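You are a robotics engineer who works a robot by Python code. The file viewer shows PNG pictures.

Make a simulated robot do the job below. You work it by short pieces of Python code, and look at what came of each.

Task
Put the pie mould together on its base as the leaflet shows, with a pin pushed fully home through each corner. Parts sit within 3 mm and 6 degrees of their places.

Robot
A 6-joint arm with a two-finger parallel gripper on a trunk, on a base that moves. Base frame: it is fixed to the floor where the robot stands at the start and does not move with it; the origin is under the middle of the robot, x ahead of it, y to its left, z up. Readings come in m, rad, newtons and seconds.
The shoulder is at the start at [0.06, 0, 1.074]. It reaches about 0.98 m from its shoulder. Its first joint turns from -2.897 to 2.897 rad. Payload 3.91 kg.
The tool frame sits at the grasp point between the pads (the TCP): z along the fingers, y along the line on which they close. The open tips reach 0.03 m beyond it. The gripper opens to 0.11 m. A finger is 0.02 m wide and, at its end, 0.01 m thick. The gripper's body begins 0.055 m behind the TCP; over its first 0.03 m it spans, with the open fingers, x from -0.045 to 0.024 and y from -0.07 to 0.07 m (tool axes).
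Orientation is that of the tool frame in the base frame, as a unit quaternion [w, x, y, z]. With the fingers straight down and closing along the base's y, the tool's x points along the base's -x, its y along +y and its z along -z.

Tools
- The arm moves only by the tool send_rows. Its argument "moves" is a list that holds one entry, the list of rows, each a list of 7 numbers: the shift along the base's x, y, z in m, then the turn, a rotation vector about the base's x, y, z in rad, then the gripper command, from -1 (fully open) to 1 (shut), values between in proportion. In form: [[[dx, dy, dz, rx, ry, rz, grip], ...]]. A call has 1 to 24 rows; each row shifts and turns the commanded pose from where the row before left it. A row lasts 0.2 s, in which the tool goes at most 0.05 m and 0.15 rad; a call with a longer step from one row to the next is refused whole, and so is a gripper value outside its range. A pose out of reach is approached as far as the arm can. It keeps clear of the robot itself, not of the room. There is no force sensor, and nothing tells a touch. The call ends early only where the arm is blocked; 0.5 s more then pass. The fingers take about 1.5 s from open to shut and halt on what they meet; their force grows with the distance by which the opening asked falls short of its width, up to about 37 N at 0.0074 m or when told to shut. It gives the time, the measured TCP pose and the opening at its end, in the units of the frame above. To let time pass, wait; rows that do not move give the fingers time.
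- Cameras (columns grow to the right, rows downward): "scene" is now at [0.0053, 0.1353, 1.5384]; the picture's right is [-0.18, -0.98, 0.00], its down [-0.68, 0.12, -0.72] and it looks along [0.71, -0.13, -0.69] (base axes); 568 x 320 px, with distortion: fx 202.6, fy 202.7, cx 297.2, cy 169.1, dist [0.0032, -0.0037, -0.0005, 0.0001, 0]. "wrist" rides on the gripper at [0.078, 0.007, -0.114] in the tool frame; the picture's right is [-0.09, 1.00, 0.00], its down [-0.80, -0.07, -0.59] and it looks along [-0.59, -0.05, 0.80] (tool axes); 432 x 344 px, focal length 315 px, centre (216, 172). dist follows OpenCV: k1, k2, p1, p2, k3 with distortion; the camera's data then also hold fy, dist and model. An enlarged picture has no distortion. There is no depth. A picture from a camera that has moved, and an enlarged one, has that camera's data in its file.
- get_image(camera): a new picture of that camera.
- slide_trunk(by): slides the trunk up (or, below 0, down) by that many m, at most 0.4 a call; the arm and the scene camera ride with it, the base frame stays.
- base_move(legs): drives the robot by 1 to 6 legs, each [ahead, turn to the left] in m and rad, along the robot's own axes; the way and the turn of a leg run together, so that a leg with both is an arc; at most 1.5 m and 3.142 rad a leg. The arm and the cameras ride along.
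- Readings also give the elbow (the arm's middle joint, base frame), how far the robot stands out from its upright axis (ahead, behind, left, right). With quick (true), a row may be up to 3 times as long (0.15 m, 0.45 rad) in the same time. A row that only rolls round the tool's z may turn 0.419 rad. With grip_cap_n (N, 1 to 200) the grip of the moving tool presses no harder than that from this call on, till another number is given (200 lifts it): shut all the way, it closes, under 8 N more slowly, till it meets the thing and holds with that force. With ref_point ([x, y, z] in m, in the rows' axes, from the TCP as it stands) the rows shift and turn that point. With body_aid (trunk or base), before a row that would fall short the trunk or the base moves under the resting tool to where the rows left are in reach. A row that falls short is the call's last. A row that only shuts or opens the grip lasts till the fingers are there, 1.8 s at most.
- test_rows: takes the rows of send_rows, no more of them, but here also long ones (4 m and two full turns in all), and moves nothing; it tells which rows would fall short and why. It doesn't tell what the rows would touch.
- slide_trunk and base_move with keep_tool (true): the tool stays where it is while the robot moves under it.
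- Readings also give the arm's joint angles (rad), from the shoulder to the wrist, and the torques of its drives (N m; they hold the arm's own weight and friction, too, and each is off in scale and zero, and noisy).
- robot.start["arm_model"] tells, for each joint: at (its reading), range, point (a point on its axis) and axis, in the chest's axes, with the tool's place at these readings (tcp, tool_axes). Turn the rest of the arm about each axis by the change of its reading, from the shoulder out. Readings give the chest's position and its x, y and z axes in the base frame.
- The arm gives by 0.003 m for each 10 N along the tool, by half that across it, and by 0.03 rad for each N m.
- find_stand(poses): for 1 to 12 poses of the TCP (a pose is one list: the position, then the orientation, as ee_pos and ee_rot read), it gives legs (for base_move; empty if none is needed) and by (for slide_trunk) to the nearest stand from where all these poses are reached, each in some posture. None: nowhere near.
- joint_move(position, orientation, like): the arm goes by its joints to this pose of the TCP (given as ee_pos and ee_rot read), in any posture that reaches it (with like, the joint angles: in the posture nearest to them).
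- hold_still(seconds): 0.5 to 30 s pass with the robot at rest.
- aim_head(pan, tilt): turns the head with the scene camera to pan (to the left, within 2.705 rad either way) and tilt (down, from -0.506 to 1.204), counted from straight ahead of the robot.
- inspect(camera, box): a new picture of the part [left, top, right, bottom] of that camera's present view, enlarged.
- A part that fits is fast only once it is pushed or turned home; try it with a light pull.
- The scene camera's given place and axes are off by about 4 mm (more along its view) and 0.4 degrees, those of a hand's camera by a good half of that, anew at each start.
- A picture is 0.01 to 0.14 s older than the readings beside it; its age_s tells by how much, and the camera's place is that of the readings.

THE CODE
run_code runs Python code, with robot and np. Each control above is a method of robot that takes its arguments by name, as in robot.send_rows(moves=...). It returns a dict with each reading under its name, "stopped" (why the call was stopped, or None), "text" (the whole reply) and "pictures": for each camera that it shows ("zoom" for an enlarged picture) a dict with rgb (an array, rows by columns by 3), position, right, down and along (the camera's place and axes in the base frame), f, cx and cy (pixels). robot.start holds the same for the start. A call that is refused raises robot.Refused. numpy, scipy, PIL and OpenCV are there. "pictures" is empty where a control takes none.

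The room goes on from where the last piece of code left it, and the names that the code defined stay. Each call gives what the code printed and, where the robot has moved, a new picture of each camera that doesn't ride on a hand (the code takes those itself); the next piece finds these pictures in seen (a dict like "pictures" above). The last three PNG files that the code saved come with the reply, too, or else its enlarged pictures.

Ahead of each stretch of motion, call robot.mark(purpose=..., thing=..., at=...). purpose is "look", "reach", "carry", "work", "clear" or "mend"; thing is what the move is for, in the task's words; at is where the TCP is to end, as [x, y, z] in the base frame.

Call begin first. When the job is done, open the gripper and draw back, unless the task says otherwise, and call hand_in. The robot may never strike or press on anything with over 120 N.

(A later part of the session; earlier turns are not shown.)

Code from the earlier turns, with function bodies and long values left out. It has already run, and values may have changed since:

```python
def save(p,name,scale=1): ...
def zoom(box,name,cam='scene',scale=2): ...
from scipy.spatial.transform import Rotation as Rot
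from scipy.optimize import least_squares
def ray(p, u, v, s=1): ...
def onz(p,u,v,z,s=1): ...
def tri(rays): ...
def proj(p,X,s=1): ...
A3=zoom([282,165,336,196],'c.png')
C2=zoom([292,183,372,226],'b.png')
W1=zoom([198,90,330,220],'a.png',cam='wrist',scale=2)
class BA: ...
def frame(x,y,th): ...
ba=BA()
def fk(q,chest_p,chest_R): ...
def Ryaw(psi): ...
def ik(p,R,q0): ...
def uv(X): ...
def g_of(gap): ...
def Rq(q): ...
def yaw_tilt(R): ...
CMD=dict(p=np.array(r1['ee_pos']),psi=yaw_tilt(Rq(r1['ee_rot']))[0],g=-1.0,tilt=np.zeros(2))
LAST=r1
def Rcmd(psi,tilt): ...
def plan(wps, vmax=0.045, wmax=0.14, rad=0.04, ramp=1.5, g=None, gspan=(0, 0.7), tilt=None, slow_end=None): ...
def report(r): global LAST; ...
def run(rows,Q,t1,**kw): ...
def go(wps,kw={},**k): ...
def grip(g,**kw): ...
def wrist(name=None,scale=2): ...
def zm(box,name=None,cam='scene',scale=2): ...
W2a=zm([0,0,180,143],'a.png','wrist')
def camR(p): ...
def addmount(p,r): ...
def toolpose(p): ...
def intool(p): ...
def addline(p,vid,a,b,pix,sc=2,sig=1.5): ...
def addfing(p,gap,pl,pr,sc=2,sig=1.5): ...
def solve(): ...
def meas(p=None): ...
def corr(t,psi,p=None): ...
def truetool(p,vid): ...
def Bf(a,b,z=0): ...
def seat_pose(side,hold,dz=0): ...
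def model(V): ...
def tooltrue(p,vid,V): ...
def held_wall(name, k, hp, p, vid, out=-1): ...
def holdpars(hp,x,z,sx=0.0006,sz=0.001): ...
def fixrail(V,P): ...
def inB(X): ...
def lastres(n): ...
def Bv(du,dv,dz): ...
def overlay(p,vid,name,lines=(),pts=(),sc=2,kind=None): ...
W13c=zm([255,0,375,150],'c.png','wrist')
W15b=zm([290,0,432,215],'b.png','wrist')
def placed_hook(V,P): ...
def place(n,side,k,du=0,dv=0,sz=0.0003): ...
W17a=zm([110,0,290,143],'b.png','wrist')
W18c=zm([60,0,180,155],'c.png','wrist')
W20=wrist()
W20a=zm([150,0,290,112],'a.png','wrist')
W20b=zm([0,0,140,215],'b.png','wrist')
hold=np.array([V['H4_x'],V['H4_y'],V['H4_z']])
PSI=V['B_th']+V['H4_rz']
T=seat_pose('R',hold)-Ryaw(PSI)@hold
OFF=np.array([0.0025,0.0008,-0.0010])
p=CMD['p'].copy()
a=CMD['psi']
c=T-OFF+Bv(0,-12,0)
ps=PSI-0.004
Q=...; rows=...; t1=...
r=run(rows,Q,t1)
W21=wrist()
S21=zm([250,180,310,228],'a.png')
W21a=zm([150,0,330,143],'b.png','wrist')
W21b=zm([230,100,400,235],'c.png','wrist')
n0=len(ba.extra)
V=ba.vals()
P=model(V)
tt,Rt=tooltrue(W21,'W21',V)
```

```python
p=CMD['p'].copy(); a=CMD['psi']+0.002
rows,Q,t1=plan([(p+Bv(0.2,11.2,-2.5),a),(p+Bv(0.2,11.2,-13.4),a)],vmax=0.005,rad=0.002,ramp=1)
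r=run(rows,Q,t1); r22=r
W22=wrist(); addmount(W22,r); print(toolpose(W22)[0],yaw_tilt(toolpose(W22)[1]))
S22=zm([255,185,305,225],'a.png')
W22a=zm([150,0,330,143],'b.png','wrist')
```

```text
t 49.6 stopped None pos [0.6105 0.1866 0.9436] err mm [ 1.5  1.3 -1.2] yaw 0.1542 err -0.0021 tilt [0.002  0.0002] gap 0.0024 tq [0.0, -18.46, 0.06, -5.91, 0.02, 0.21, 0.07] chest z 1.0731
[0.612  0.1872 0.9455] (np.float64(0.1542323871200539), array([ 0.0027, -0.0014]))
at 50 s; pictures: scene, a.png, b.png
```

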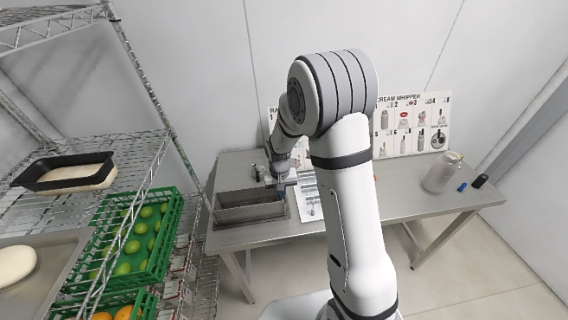

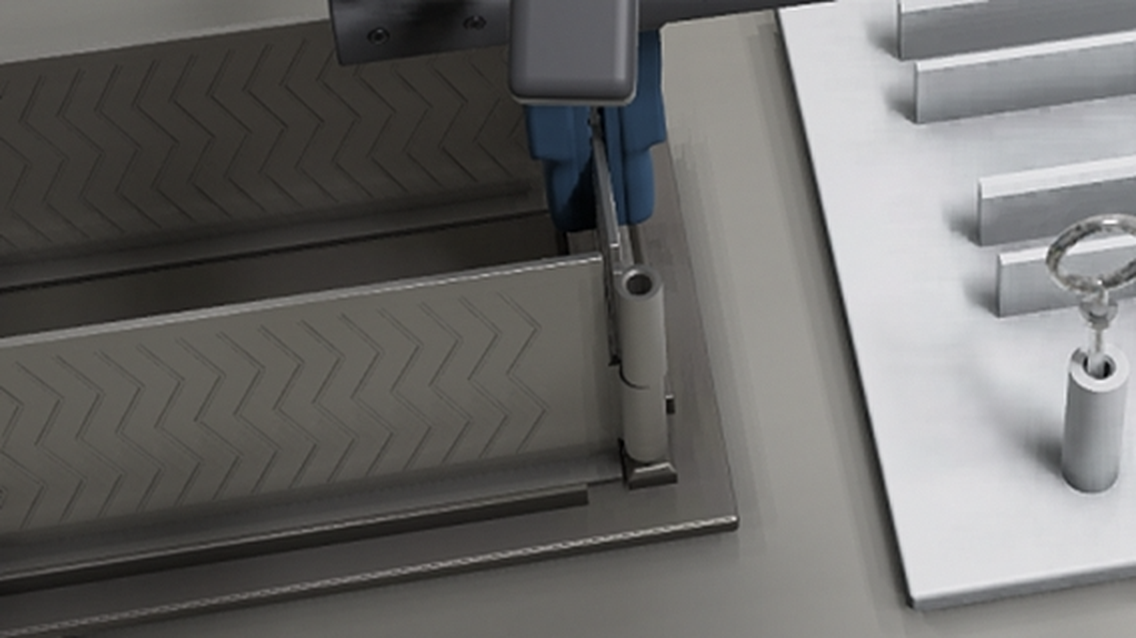

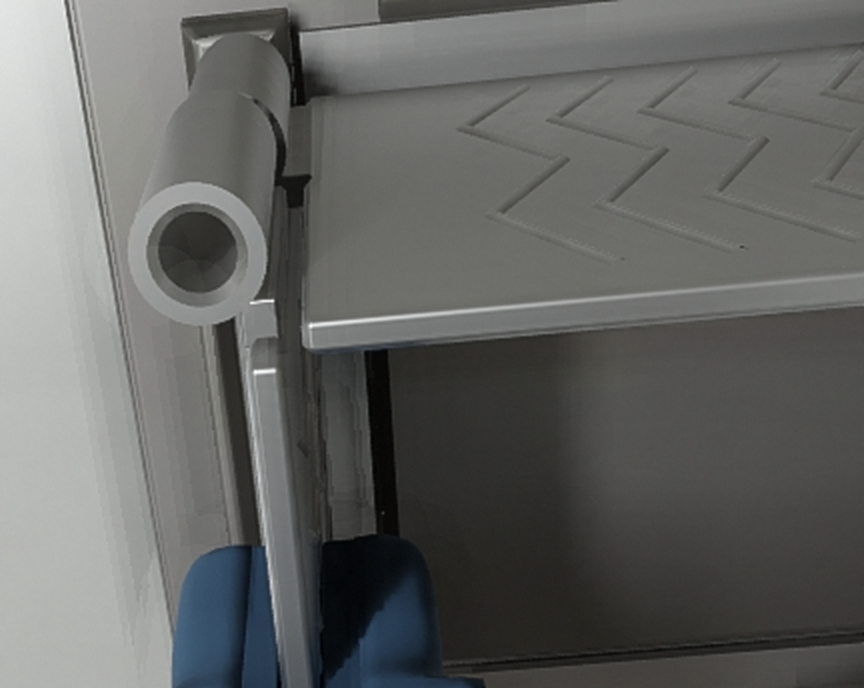

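```python
def bbox_ring(q,c,th,R,rt,sc=2,lean=0):
    a=np.linspace(0,2*np.pi,180); e=np.array([-np.sin(th),np.cos(th),0])
    X=c+R*(np.cos(a)[:,None]*e+np.sin(a)[:,None]*np.array([0,0,1.]))
    px=proj(q,X,sc); d=X-q['position']; z=d@q['along']
    rx=rt*q['f']*sc/z*np.sqrt(1+((d@q['right'])/z)**2); ry=rt*q['f']*sc/z*np.sqrt(1+((d@q['down'])/z)**2)
    return np.array([(px[:,0]-rx).min(),(px[:,1]-ry).min(),(px[:,0]+rx).max(),(px[:,1]+ry).max()])
nan=np.nan
RO={1:[(W13c,'W13',(385,484,453,664)),(S21,'S21',(964,244,1056,313)),(W15b,'W15',(579,531,667,nan)),(A3,'S0',(70,231,201,335)),(C2,'S1',(250,229,353,303))],
    2:[(W15b,'W15',(658,55,803,313)),(W13c,'W13',(423,nan,512,236)),(W2a,'W2',(34,114,171,314)),(A3,'S0',(366,158,490,260))],
    3:[(W18c,'W18',(278,42,386,267)),(W20b,'W20',(15,158,180,402)),(W2a,'W2',(221,521,322,680)),(W1,'W1',(528,255,641,324))],
    4:[(W18c,'W18',(420,496,495,669)),(W1,'W1',(268,272,379,344)),(W20b,'W20',(235,592,329,nan)),(A3,'S0',(927,20,1044,121))]}
CO={1:[(W15b,'W15',(573,531)),(W13c,'W13',(382,508)),(S21,'S21',(1009,325))],2:[(W15b,'W15',(645,133)),(W13c,'W13',(418,82)),(W2a,'W2',(177,180)),(A3,'S0',(428,284))],
    3:[(W18c,'W18',(382,123)),(W20b,'W20',(188,215)),(W1,'W1',(565,241))],4:[(W18c,'W18',(489,521)),(W20b,'W20',(327,588)),(W1,'W1',(316,261))]}
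def f(x):
    out=[]
    for i in RO:
        for p_,v_,bb in RO[i]:
            e=bbox_ring(ba.cam(p_,v_,V),x[4*i-4:4*i-1],x[4*i-1],x[16],x[17])-np.array(bb); out+=list(e[~np.isnan(e)])
    return np.array(out)
x0=np.r_[np.ravel([[*P[f'h{i}'][:2],0.9547,0.158] for i in RO]),0.012,0.002]
s=least_squares(f,x0,x_scale=np.r_[[.001,.001,.001,.05]*4,.001,.001]); print(np.sqrt((s.fun**2).mean()),s.x[16:])
RING={}
for i in RO:
    RING[i]=(s.x[4*i-4:4*i-1],s.x[4*i-1]); X,e=tri([ray(ba.cam(p_,v_,V),*u_,2) for p_,v_,u_ in CO[i]])
    print(i,RING[i],'ring-holder uv',uv(RING[i][0]-P[f'h{i}'])*1000,'collar-holder',uv(X-P[f'h{i}'])*1000,np.round(np.array(e)*1000,1))
```

```text
1.2343291361167688 [0.0109 0.0019]
1 (array([0.5614, 0.0708, 0.954 ]), np.float64(0.19158388410269914)) ring-holder uv [ 0.5124  1.5482 42.1368] collar-holder [ 0.5269  0.9376 21.1098] [0.3 0.4 0.1]
2 (array([0.5709, 0.0114, 0.9541]), np.float64(0.16503244487804053)) ring-holder uv [ 0.579   1.5063 42.2962] collar-holder [ 0.6706  1.1908 21.1464] [0.1 0.3 0.2 0.1]
3 (array([ 0.5804, -0.0477,  0.9541]), np.float64(0.14100626299621877)) ring-holder uv [ 0.5902  1.6917 42.2383] collar-holder [ 0.5306  1.498  20.3856] [0.7 0.6 0.1]
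4 (array([ 0.5898, -0.1073,  0.9539]), np.float64(0.13652963864359638)) ring-holder uv [ 0.5104  1.4512 42.0344] collar-holder [ 0.4728  1.4956 20.9712] [0.4 0.4 0.1]
at 50 s; pictures: none, as the robot has not moved
```

```python
OFF=np.array([0.0027,0.0,-0.0010])
def pin_grasp(i): return RING[i][0]+[0,0,0.017]
Tp=pin_grasp(1); PSI=0.165+np.pi/2
p=CMD['p'].copy(); a=CMD['psi']
robot.mark(purpose='clear',thing='second end wall',at=(p+[0,0,0.06]).tolist())
grip(g_of(0.028))
robot.mark(purpose='reach',thing='first pin',at=Tp.tolist())
c=Tp-OFF
rows,Q,t1=plan([(p+[0,0,0.075],a),(c+[0,0,0.055],PSI),(c,PSI)],rad=[0.03,0.02],wmax=0.148,vmax=0.035,slow_end=(0.005,0.012))
print(len(rows),np.round(Q,3))
r=run(rows,Q,t1); r23=r
W23=wrist('a.png'); addmount(W23,r); print(Tp,toolpose(W23)[0],yaw_tilt(toolpose(W23)[1]))
S23=zm([206,180,296,232],'b.png')
S23b=zm([290,175,340,222],'c.png')
```

```text
t 50.6 stopped None pos [0.6106 0.1867 0.9433] err mm [ 1.6  1.4 -1.5] yaw 0.1542 err -0.0021 tilt [0.002  0.0002] gap 0.0282 tq [0.23, -18.46, 0.19, -6.48, 0.07, 0.14, 0.04] chest z 1.0731
16 [[0.609 0.185 0.945 0.156]
 [0.609 0.185 0.955 0.156]
 [0.609 0.185 0.985 0.156]
 [0.606 0.179 1.012 0.247]
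 [0.601 0.168 1.02  0.394]
 [0.597 0.157 1.022 0.541]
 [0.592 0.147 1.022 0.688]
 [0.587 0.136 1.023 0.835]
 [0.583 0.125 1.024 0.982]
 [0.578 0.115 1.024 1.129]
 [0.573 0.104 1.025 1.275]
 [0.569 0.094 1.026 1.422]
 [0.564 0.083 1.026 1.569]
 [0.559 0.072 1.017 1.716]
 [0.559 0.071 0.988 1.736]
 [0.559 0.071 0.975 1.736]
 [0.559 0.071 0.972 1.736]]
t 54.2 stopped None pos [0.5607 0.073  0.9706] err mm [ 2.   2.2 -1.4] yaw 1.7365 err 0.0007 tilt [-0.0015  0.0013] gap 0.0282 tq [0.27, -13.55, 0.19, -6.34, 0.03, -0.01, 0.02] chest z 1.0731
[0.5614 0.0708 0.971 ] [0.561  0.0734 0.9715] (np.float64(1.7350098882972083), array([-0.0013,  0.0013]))
at 54 s; pictures: scene, a.png, b.png, c.png
```

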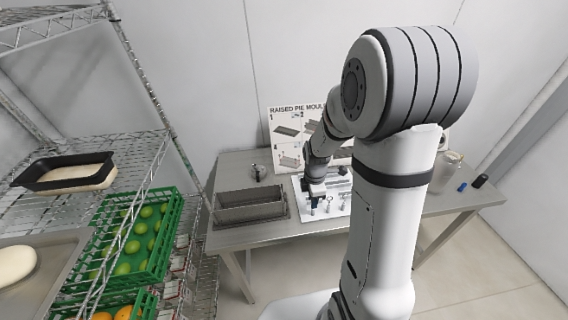

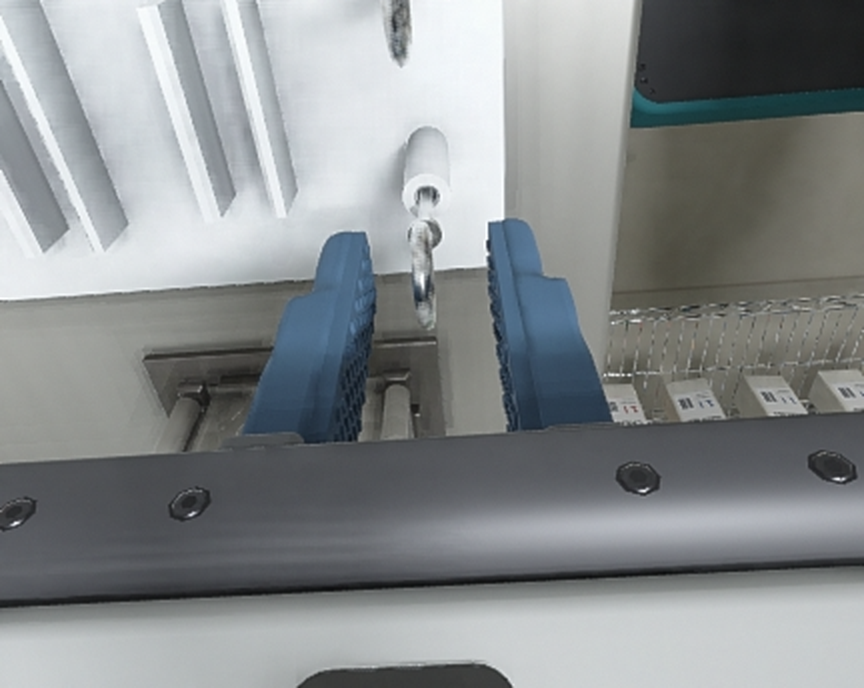

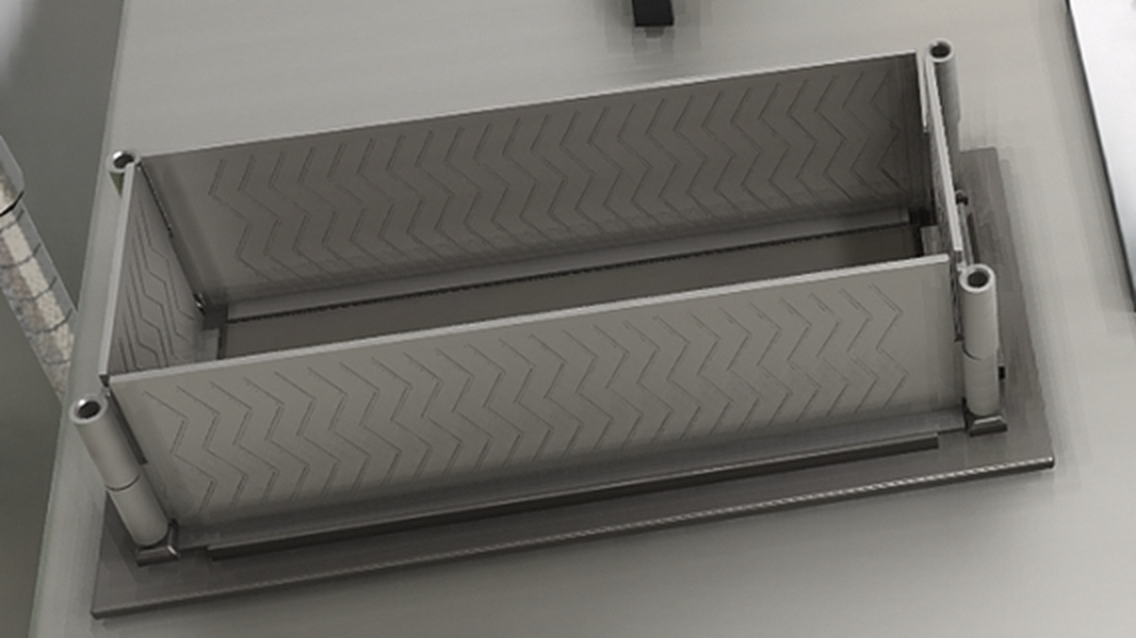

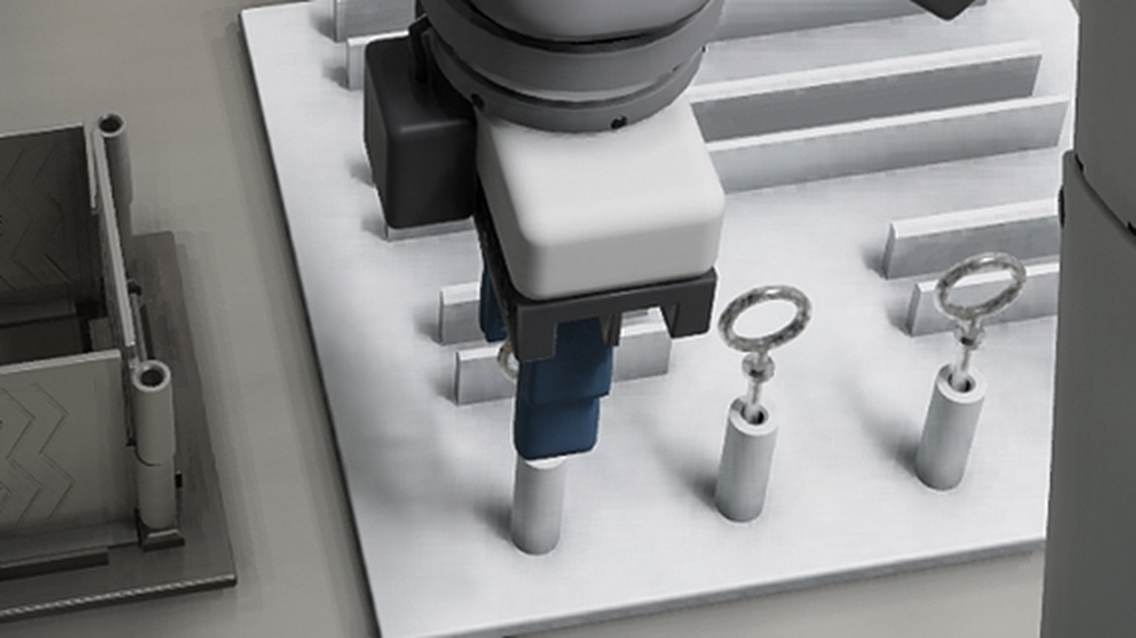

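```python
W23a=zm([150,55,290,175],'a.png','wrist')
r=grip(1.0); r24=r
W24=wrist(); print(toolpose(W24)[0],yaw_tilt(toolpose(W24)[1]))
W24a=zm([150,55,290,175],'b.png','wrist')
S24=zm([300,190,330,220],'c.png')
```

```text
t 55.2 stopped None pos [0.5589 0.0735 0.9719] err mm [ 0.2  2.7 -0.1] yaw 1.7365 err 0.0007 tilt [-0.0015  0.0013] gap 0.0031 tq [0.02, -13.95, -0.04, -6.38, 0.03, 0.08, 0.02] chest z 1.0731
[0.5609 0.0736 0.9732] (np.float64(1.7358417845098408), array([0.0007, 0.002 ]))
at 55 s; pictures: scene, a.png, b.png, c.png
```

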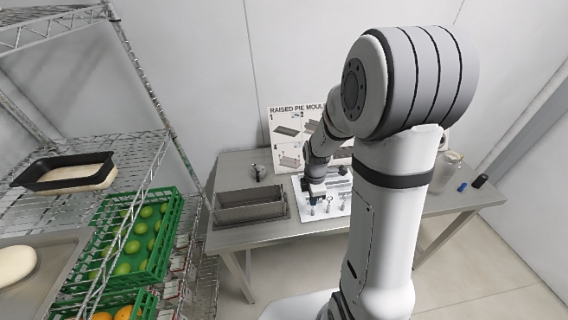

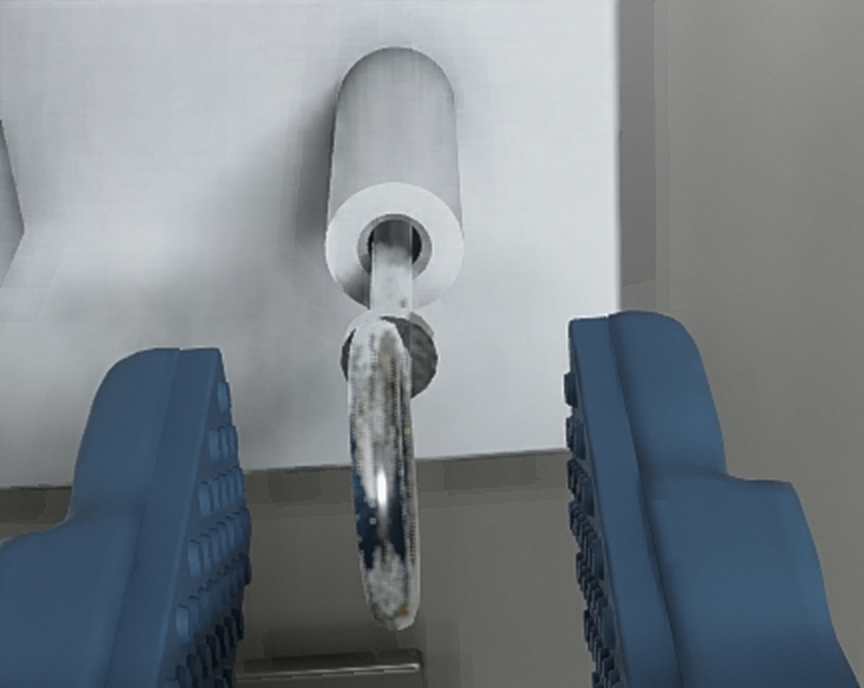

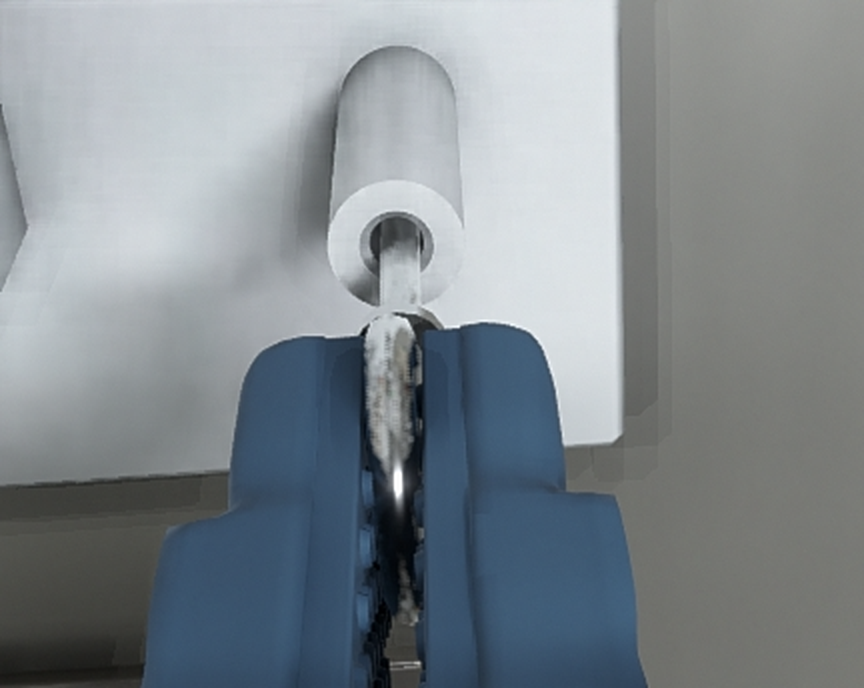

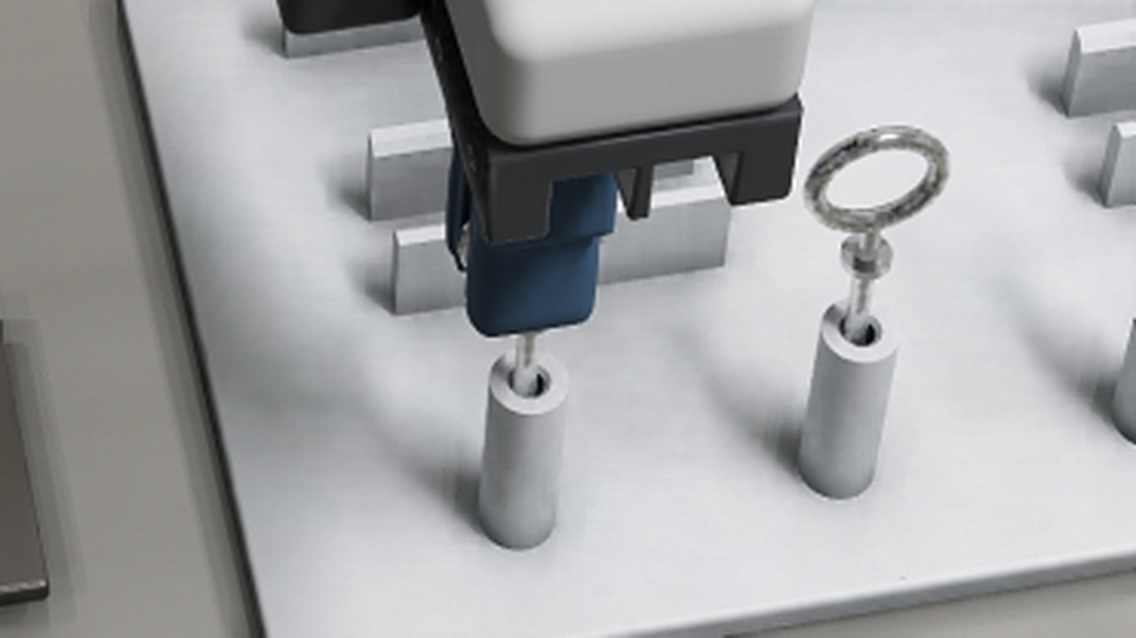

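```python
place('ML','L','E',0,0.0003);place('MR','R','E',0,-0.0003)
ba.view('S23','scene',sp=0.0005)
ba.add(S23,'S23',dict(MLkFL=(123,159),MLkNL=(88,408),MRkFR=(939,49),MRkNR=(978,277),MFtFR=(915,54),MNtNL=(110,379),MNtNR=(948,257),bNL=(91,612),bNR=(1053,459),kNRnl=(968,436),kNRnr=(1006,432),kNLnl=(137,565)))
ba.view('W22','wrist',sp=0.0009,sr=0.0008); ba.view('W17','wrist',sp=0.0009,sr=0.0008)
ba.add(W22a,'W22',dict(MRkNR=(198,253),MNtNR=(307,336),kNRnr=(181,19),kNRnl=(288,8)),sig=2)
ba.add(W17a,'W17',dict(MNtNL=(410,303)),sig=2)
ba.solve(False); V=ba.vals(); P=model(V); ba.show(['ML','MR','MF','MN']); lastres(3)
for k in ['MLkFL','MFkFL','MLkNL','MNkNL','MRkFR','MFkFR','MRkNR','MNkNR']: print(k,inB(P[k]),P[k])
U=np.array([np.cos(V['B_th']),np.sin(V['B_th']),0]); VV=np.array([-U[1],U[0],0])
PSI=V['B_th']+np.pi/2
c=P['MLkFL']+0.0024*VV+[0,0,0.102+0.012]-np.array([0.0025,0.0012,-0.001])
p=CMD['p'].copy(); a=CMD['psi']
robot.mark(purpose='carry',thing='first pin',at=(P['MLkFL']+[0,0,0.04]).tolist())
rows,Q,t1=plan([(p+[0,0,0.105],a),(np.r_[c[:2],p[2]+0.10],PSI),(c,PSI)],rad=[0.04,0.015],vmax=0.04,slow_end=(0.003,0.01),tilt=0.02*U[:2])
# keep the hand upright until the pin is out of its holder
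def late_tilt(rows,Q,t1,n0):
    t0=CMD['tilt']; N=len(rows)
    for i in range(N):
        fa=np.clip((i-n0)/(N-n0-2),0,1); fb=np.clip((i+1-n0)/(N-n0-2),0,1)
        rows[i][3:6]=map(float,Rot.from_matrix(Rcmd(Q[i+1,3],t0+(t1-t0)*fb)@Rcmd(Q[i,3],t0+(t1-t0)*fa).T).as_rotvec())
    return rows
rows=late_tilt(rows,Q,t1,3)
print(len(rows),np.round(Q,3))
```

```text
MF_du=0.0001±0.0004; MF_dv=0.0003±0.0002; MF_th=-0.0013±0.0022; MF_dz=-0.0001±0.0003; MN_du=0.0001±0.0002; MN_dv=0.0005±0.0001; MN_th=-0.0016±0.0012; MN_dz=-0.0001±0.0003; ML_du=-0.0001±0.0005; ML_dv=0.0003±0.0004; ML_th=0.0003±0.0060; ML_dz=-0.0000±0.0003; MR_du=-0.0007±0.0003; MR_dv=-0.0004±0.0003; MR_th=-0.0032±0.0054; MR_dz=0.0001±0.0003
S23 {'MLkFL': [0.0, -0.1], 'MLkNL': [-0.0, -0.0], 'MRkFR': [-0.0, 0.7], 'MRkNR': [-0.9, 1.0], 'MFtFR': [0.2, -3.4], 'MNtNL': [-0.6, 0.2], 'MNtNR': [-0.2, 0.3], 'bNL': [-0.8, -1.0], 'bNR': [-0.8, -0.4], 'kNRnl': [2.0, 0.8], 'kNRnr': [0.6, -0.9], 'kNLnl': [1.4, 1.9]}
W22 {'MRkNR': [-0.4, 0.7], 'MNtNR': [0.4, -0.4], 'kNRnr': [1.7, -0.9], 'kNRnl': [-2.2, -0.2]}
W17 {'MNtNL': [0.1, -0.1]}
MLkFL [ 45.962  126.6038  73.9831] [0.6176 0.4393 0.941 ]
MFkFL [ 46.3328 126.5283  40.0916] [0.618  0.4393 0.9071]
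MLkNL [-46.1757 126.5729  73.9831] [0.5266 0.4248 0.941 ]
MNkNL [-45.765  126.811   40.1235] [0.527  0.4251 0.9072]
MRkFR [  45.3264 -126.844    74.0477] [0.6568 0.189  0.9411]
MFkFR [  45.9942 -126.0304   40.0916] [0.6573 0.1899 0.9071]
MRkNR [ -46.8108 -126.5458   74.0477] [0.5658 0.1748 0.9411]
MNkNR [ -46.1659 -125.7476   40.1235] [0.5663 0.1756 0.9072]
15 [[0.559 0.071 0.972 1.736]
 [0.559 0.071 0.983 1.736]
 [0.559 0.071 1.016 1.736]
 [0.559 0.073 1.055 1.736]
 [0.564 0.103 1.076 1.735]
 [0.569 0.141 1.076 1.734]
 [0.575 0.18  1.076 1.734]
 [0.581 0.218 1.075 1.733]
 [0.587 0.257 1.074 1.732]
 [0.593 0.295 1.074 1.732]
 [0.598 0.333 1.073 1.731]
 [0.604 0.372 1.073 1.73 ]
 [0.61  0.41  1.072 1.729]
 [0.614 0.436 1.069 1.729]
 [0.615 0.44  1.059 1.729]
 [0.615 0.441 1.056 1.729]]
at 55 s; pictures: none, as the robot has not moved
```

```python
r=run(rows,Q,t1); r25=r
W25=wrist('a.png'); print(toolpose(W25)[0],yaw_tilt(toolpose(W25)[1]))
W25a=zm([165,50,265,130],'b.png','wrist')
S25=zm([192,160,242,205],'c.png')
```

```text
t 58.7 stopped None pos [0.6166 0.4405 1.0562] err mm [ 1.9 -0.   0.2] yaw 1.7337 err 0.0050 tilt [0.0139 0.004 ] gap 0.0031 tq [0.44, -24.1, 0.14, -8.31, 0.09, 0.0, -0.03] chest z 1.0731
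[0.6174 0.4415 1.0569] (np.float64(1.7325238292491643), array([0.0156, 0.0056]))
at 59 s; pictures: scene, a.png, b.png, c.png
```

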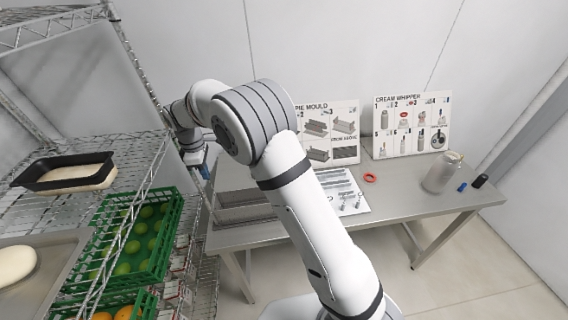

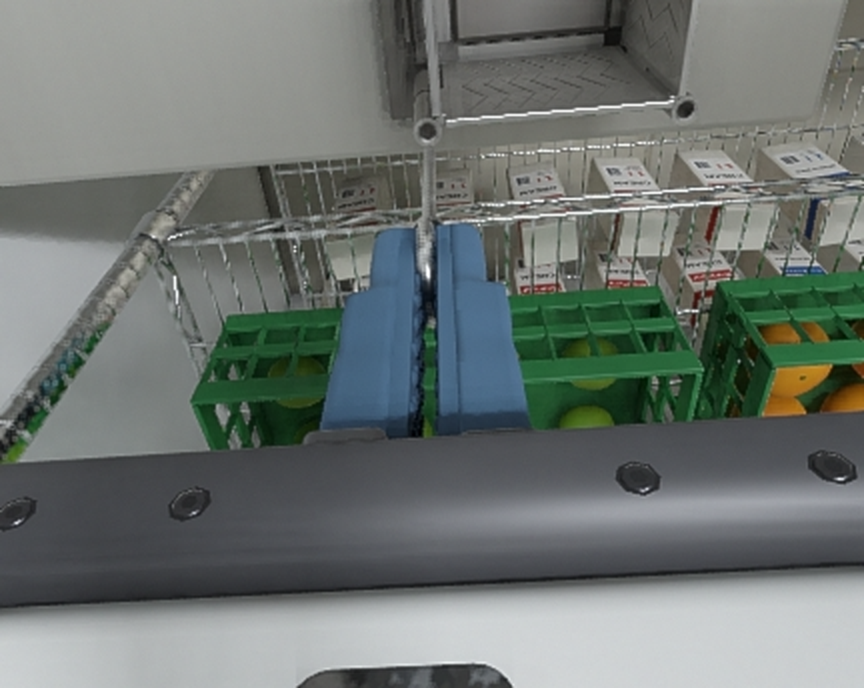

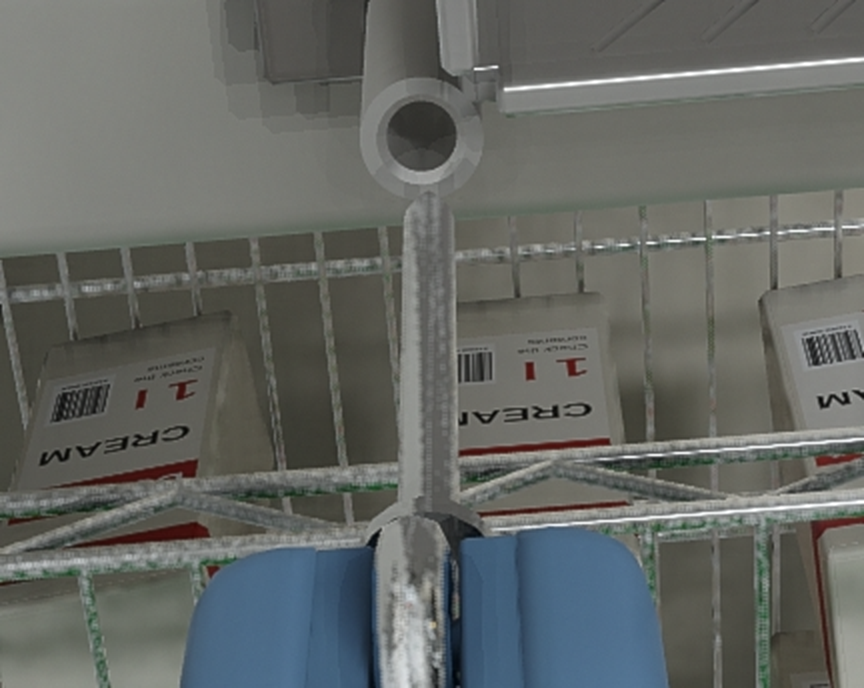

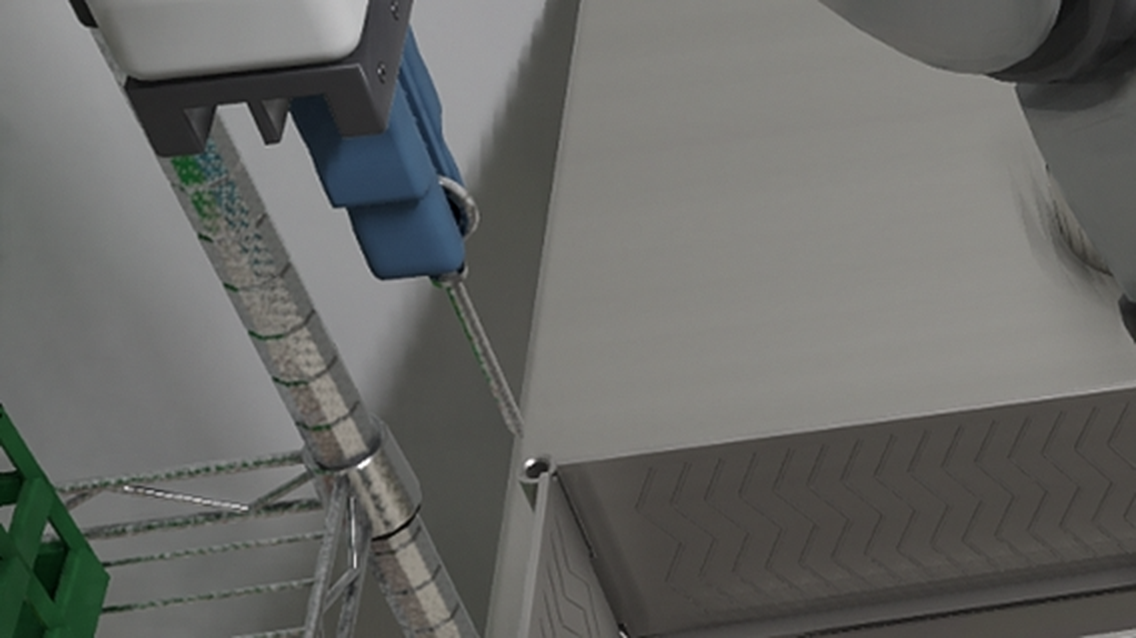

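```python
S25a=zm([203,176,227,198],'a.png')
W25b=zm([290,10,380,80],'b.png','wrist')
W25c=zm([190,50,240,90],'c.png','wrist')
```

```text
at 59 s; pictures: a.png, b.png, c.png
```

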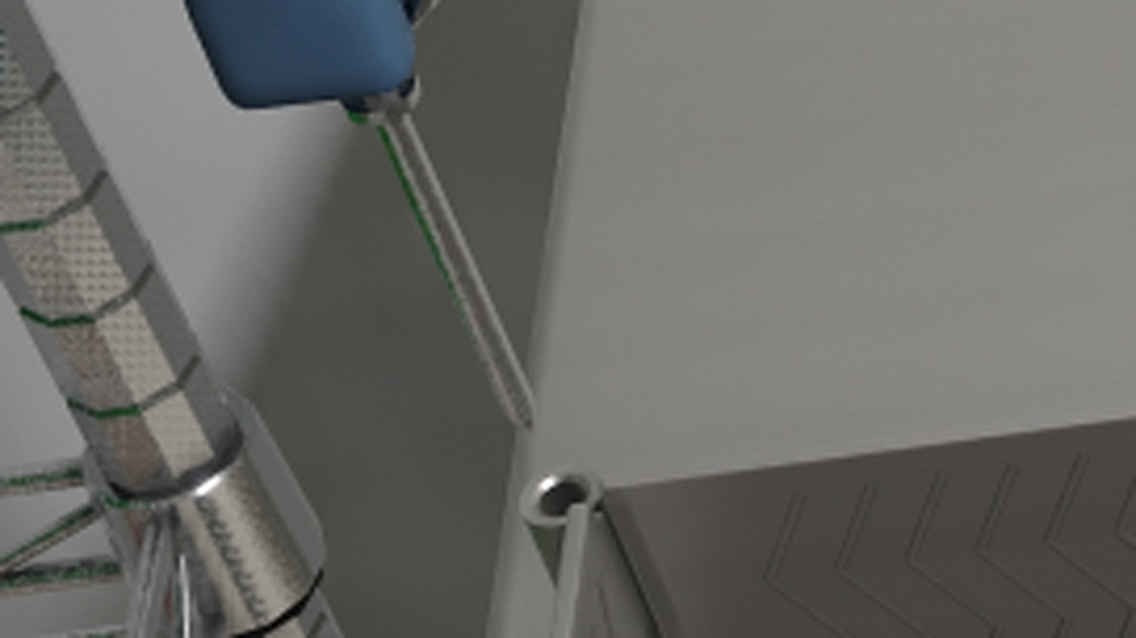

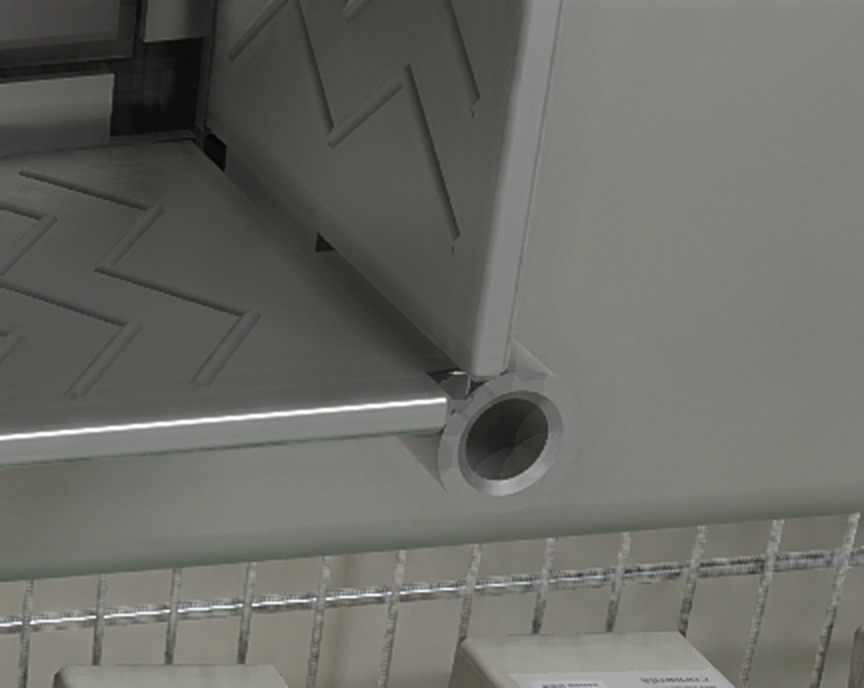

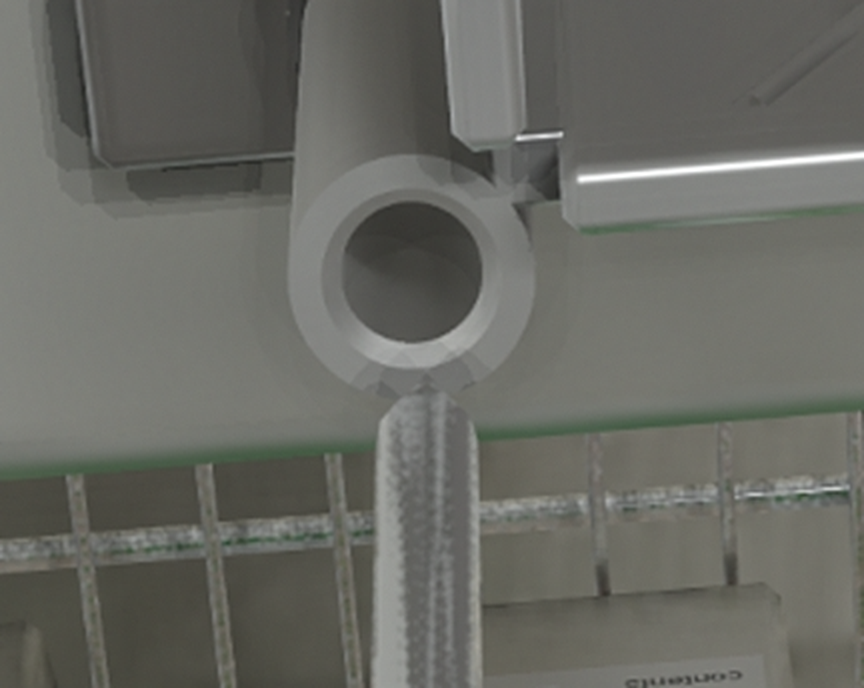

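```python
def anchored(p,kind,X,pix,sc=2):
    q=ba.cam(p,None,V,kind); o,d=ray(q,*pix,sc); X=np.array(X)
    return X-(o+d*((X-o)@d))
def camk(p,kind,sh):
    q=ba.cam(p,None,V,kind); q['position']=q['position']+sh; return q
def uvz(d): return np.array([d@U,d@VV,d[2]])*1000
def plane(q,a,b):
    o,d1=ray(q,*a,2); _,d2=ray(q,*b,2); n=np.cross(d1,d2); n/=np.linalg.norm(n); return n,n@o
def pinfit(H,wh,sh,wtip,stip,wline,sline):
    sw=anchored(wh[0],'wrist',H,wh[1]); ss=anchored(sh[0],'scene',H,sh[1]); print('shifts',sw*1000,ss*1000)
    X,e=tri([ray(camk(wtip[0],'wrist',sw),*wtip[1],2),ray(camk(stip[0],'scene',ss),*stip[1],2)])
    n1,c1=plane(camk(wline[0],'wrist',sw),*wline[1:]); n2,c2=plane(camk(sline[0],'scene',ss),*sline[1:])
    d=np.cross(n1,n2); d/=d[2]; A=np.linalg.solve(np.array([n1,n2,[0,0,1]]),[c1,c2,X[2]])
    print('tip-hole',uvz(X-H),np.round(np.array(e)*1000,2),'axis at tip level',uvz(A-H),'lean u,v (top toward)',uvz(d)[:2]/1000)
    return X,A,d,sw
H=P['MLkFL']
X,A,d,sw=pinfit(H,(W25c,(412,278)),(S25a,(561,499)),(W25c,(428,381)),(S25a,(529,431)),(W25a,(429,215),(429,500)),(S25a,(392,122),(517,405)))
t,R=toolpose(W25); t=t+sw; print('tip in tool',R.T@(X-t),'err',t-CMD['p'])
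print('NL from wrist',inB(onz(camk(W25b,'wrist',sw),508,438,P['MLkNL'][2],2)),inB(P['MLkNL']))
print('collar',uvz(tri([ray(camk(S25a,'scene',anchored(S25a,'scene',H,(561,499))),381,95,2),(A,d/np.linalg.norm(d))])[0]-X))
```

```text
shifts [-0.3986  0.1405  0.0582] [ 0.579  -0.1203  0.4241]
tip-hole [-0.7114 -0.388  14.3758] [0.38 0.38] axis at tip level [-0.557   0.0924 14.3758] lean u,v (top toward) [0.0019 0.0024]
tip in tool [0.0044 0.0002 0.1015] err [0.0023 0.0011 0.0009]
NL from wrist [-45.7824 126.0976  73.9831] [-46.1757 126.5729  73.9831]
collar [ 0.2938  0.5895 62.67  ]
at 59 s; pictures: none, as the robot has not moved
```

```python
p=CMD['p'].copy(); a=CMD['psi']
robot.mark(purpose='work',thing='first pin',at=(np.array(r25['ee_pos'])+[0,0,-0.076]).tolist())
r=go([(p+Bv(0.4,0,-60),a)],vmax=0.010,ramp=1); r26=r
W26=wrist(); print(toolpose(W26)[0],yaw_tilt(toolpose(W26)[1]))
W26a=zm([165,60,265,140],'a.png','wrist')
S26=zm([198,176,248,221],'b.png')
```

```text
8 rows
t 60.7 stopped None pos [0.6159 0.4408 0.9962] err mm [0.8 0.2 0.2] yaw 1.7337 err 0.0050 tilt [0.0154 0.0027] gap 0.0031 tq [-0.2, -23.8, 0.23, -7.83, 0.12, 0.1, 0.04] chest z 1.0731
[0.6167 0.4419 0.9973] (np.float64(1.7332397016719372), array([0.0146, 0.004 ]))
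at 61 s; pictures: scene, a.png, b.png
```

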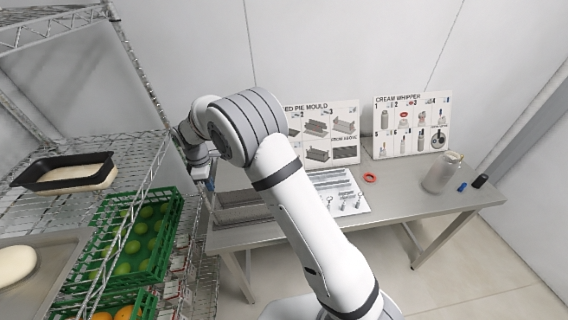

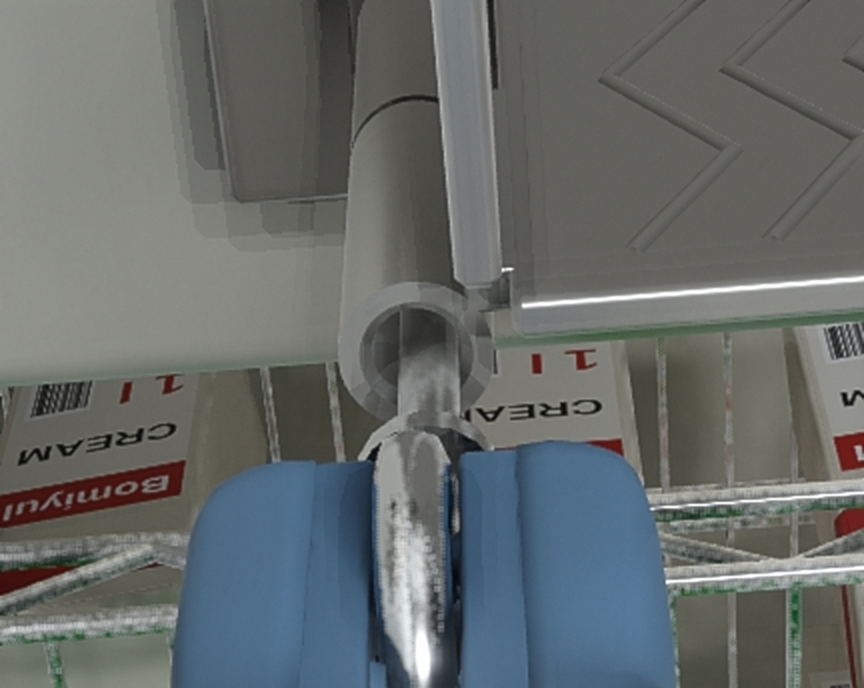

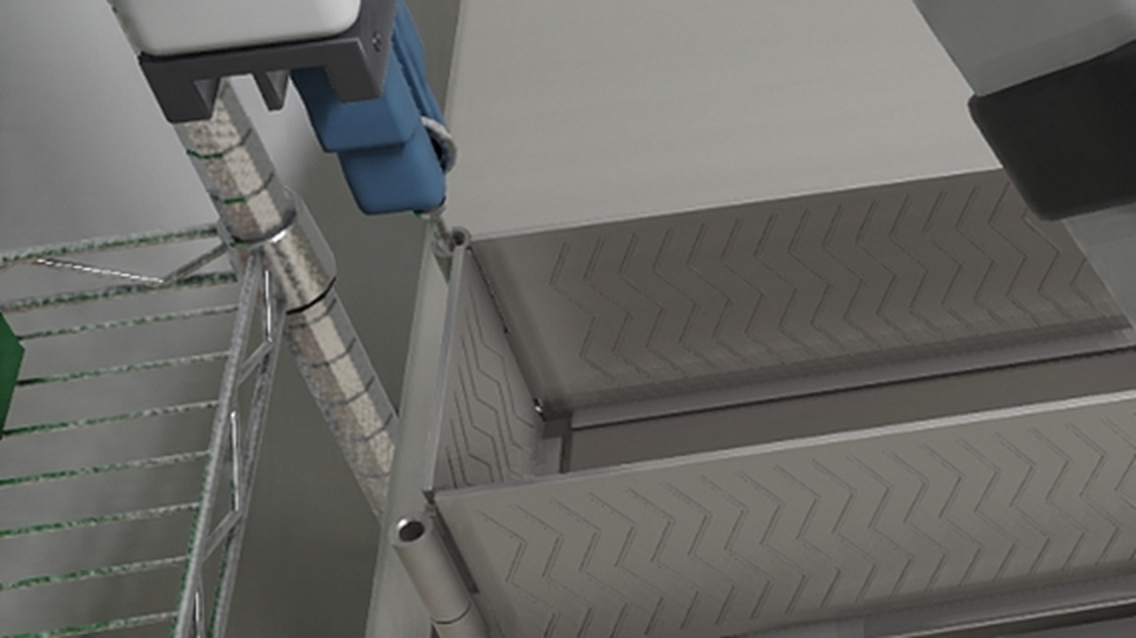

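```python
p=CMD['p'].copy(); a=CMD['psi']
r=go([(p+Bv(0.3,0,-18.5),a)],vmax=0.006,ramp=1); r27=r
W27=wrist(); print(toolpose(W27)[0],yaw_tilt(toolpose(W27)[1]))
W27a=zm([165,60,265,140],'a.png','wrist')
S27=zm([205,180,235,205],'b.png')
W27b=zm([300,60,432,190],'c.png','wrist')
```

```text
5 rows
t 61.8 stopped None pos [0.6168 0.4427 0.9815] err mm [1.4 2.1 4. ] yaw 1.7337 err 0.0050 tilt [0.0182 0.0029] gap 0.0031 tq [0.1, -18.9, 0.22, -5.79, 0.06, 0.03, 0.03] chest z 1.0732
[0.6171 0.4431 0.9816] (np.float64(1.7322355815911243), array([0.0165, 0.0027]))
at 62 s; pictures: scene, a.png, b.png, c.png
```

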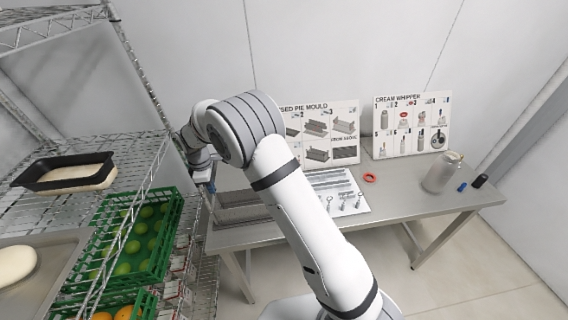

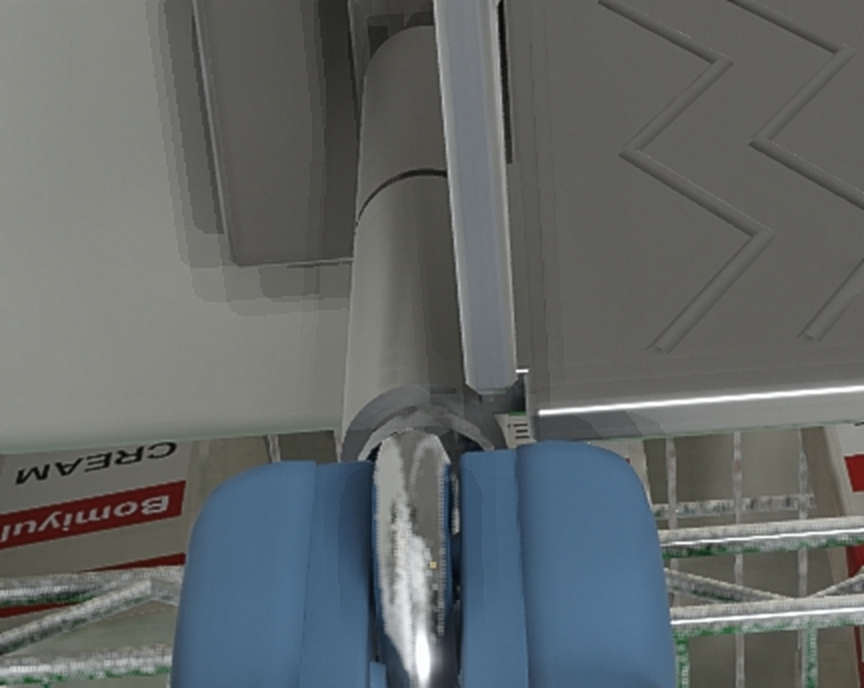

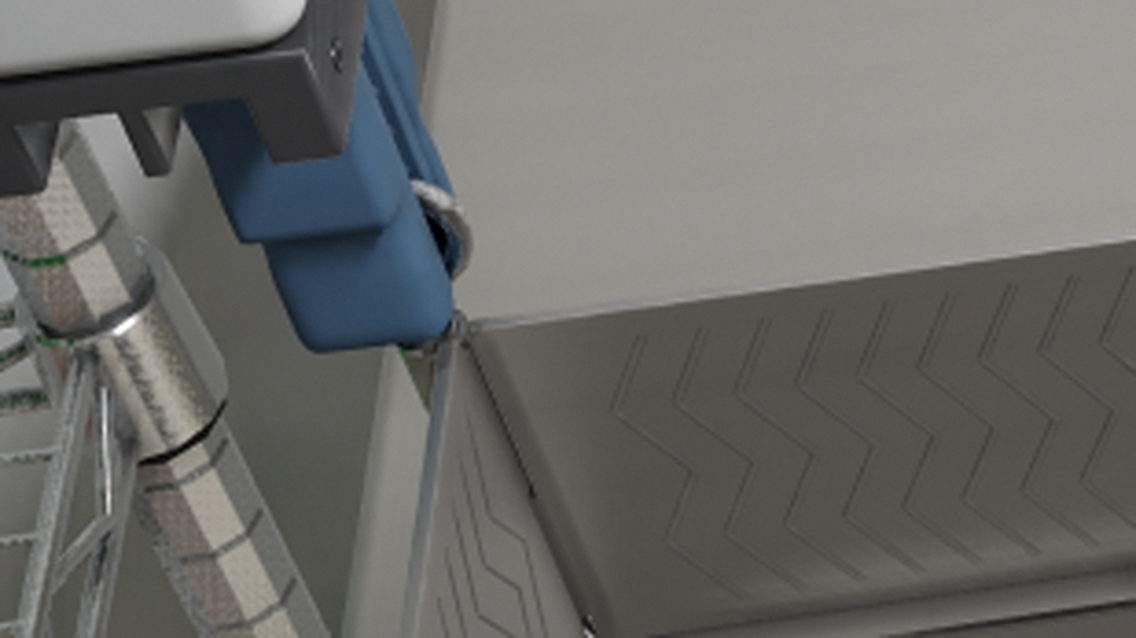

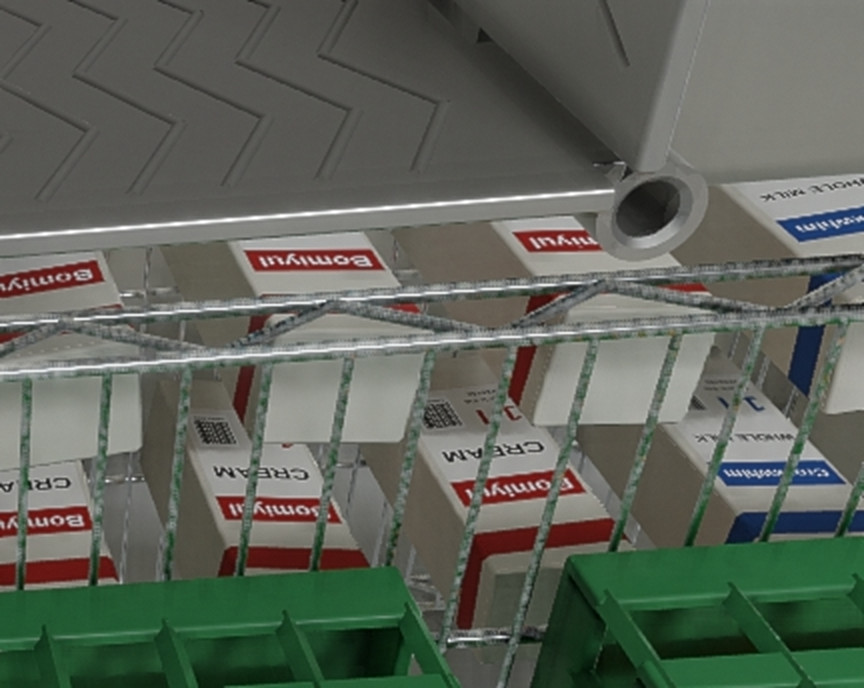

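```python
def release_pin(name,up=0.0035):
    robot.mark(purpose='clear',thing=name,at=(np.array(LAST['ee_pos'])+[0,0,0.04]).tolist())
    g=g_of(0.026)
    r=robot.send_rows(moves=[[[0,0,up,0,0,0,g],[0,0,0,0,0,0,g]]]); CMD['p']=CMD['p']+[0,0,up]; CMD['g']=g; report(r); return r
r=release_pin('first pin',0.003)
W28a=zm([165,70,265,170],'a.png','wrist')
S28=zm([205,180,235,205],'b.png')
```

```text
t 62.7 stopped None pos [0.617  0.4425 0.981 ] err mm [1.6 1.9 0.5] yaw 1.7337 err 0.0050 tilt [0.0182 0.0029] gap 0.0263 tq [0.23, -24.57, 0.39, -7.88, 0.02, 0.04, 0.03] chest z 1.073
at 63 s; pictures: scene, a.png, b.png
```

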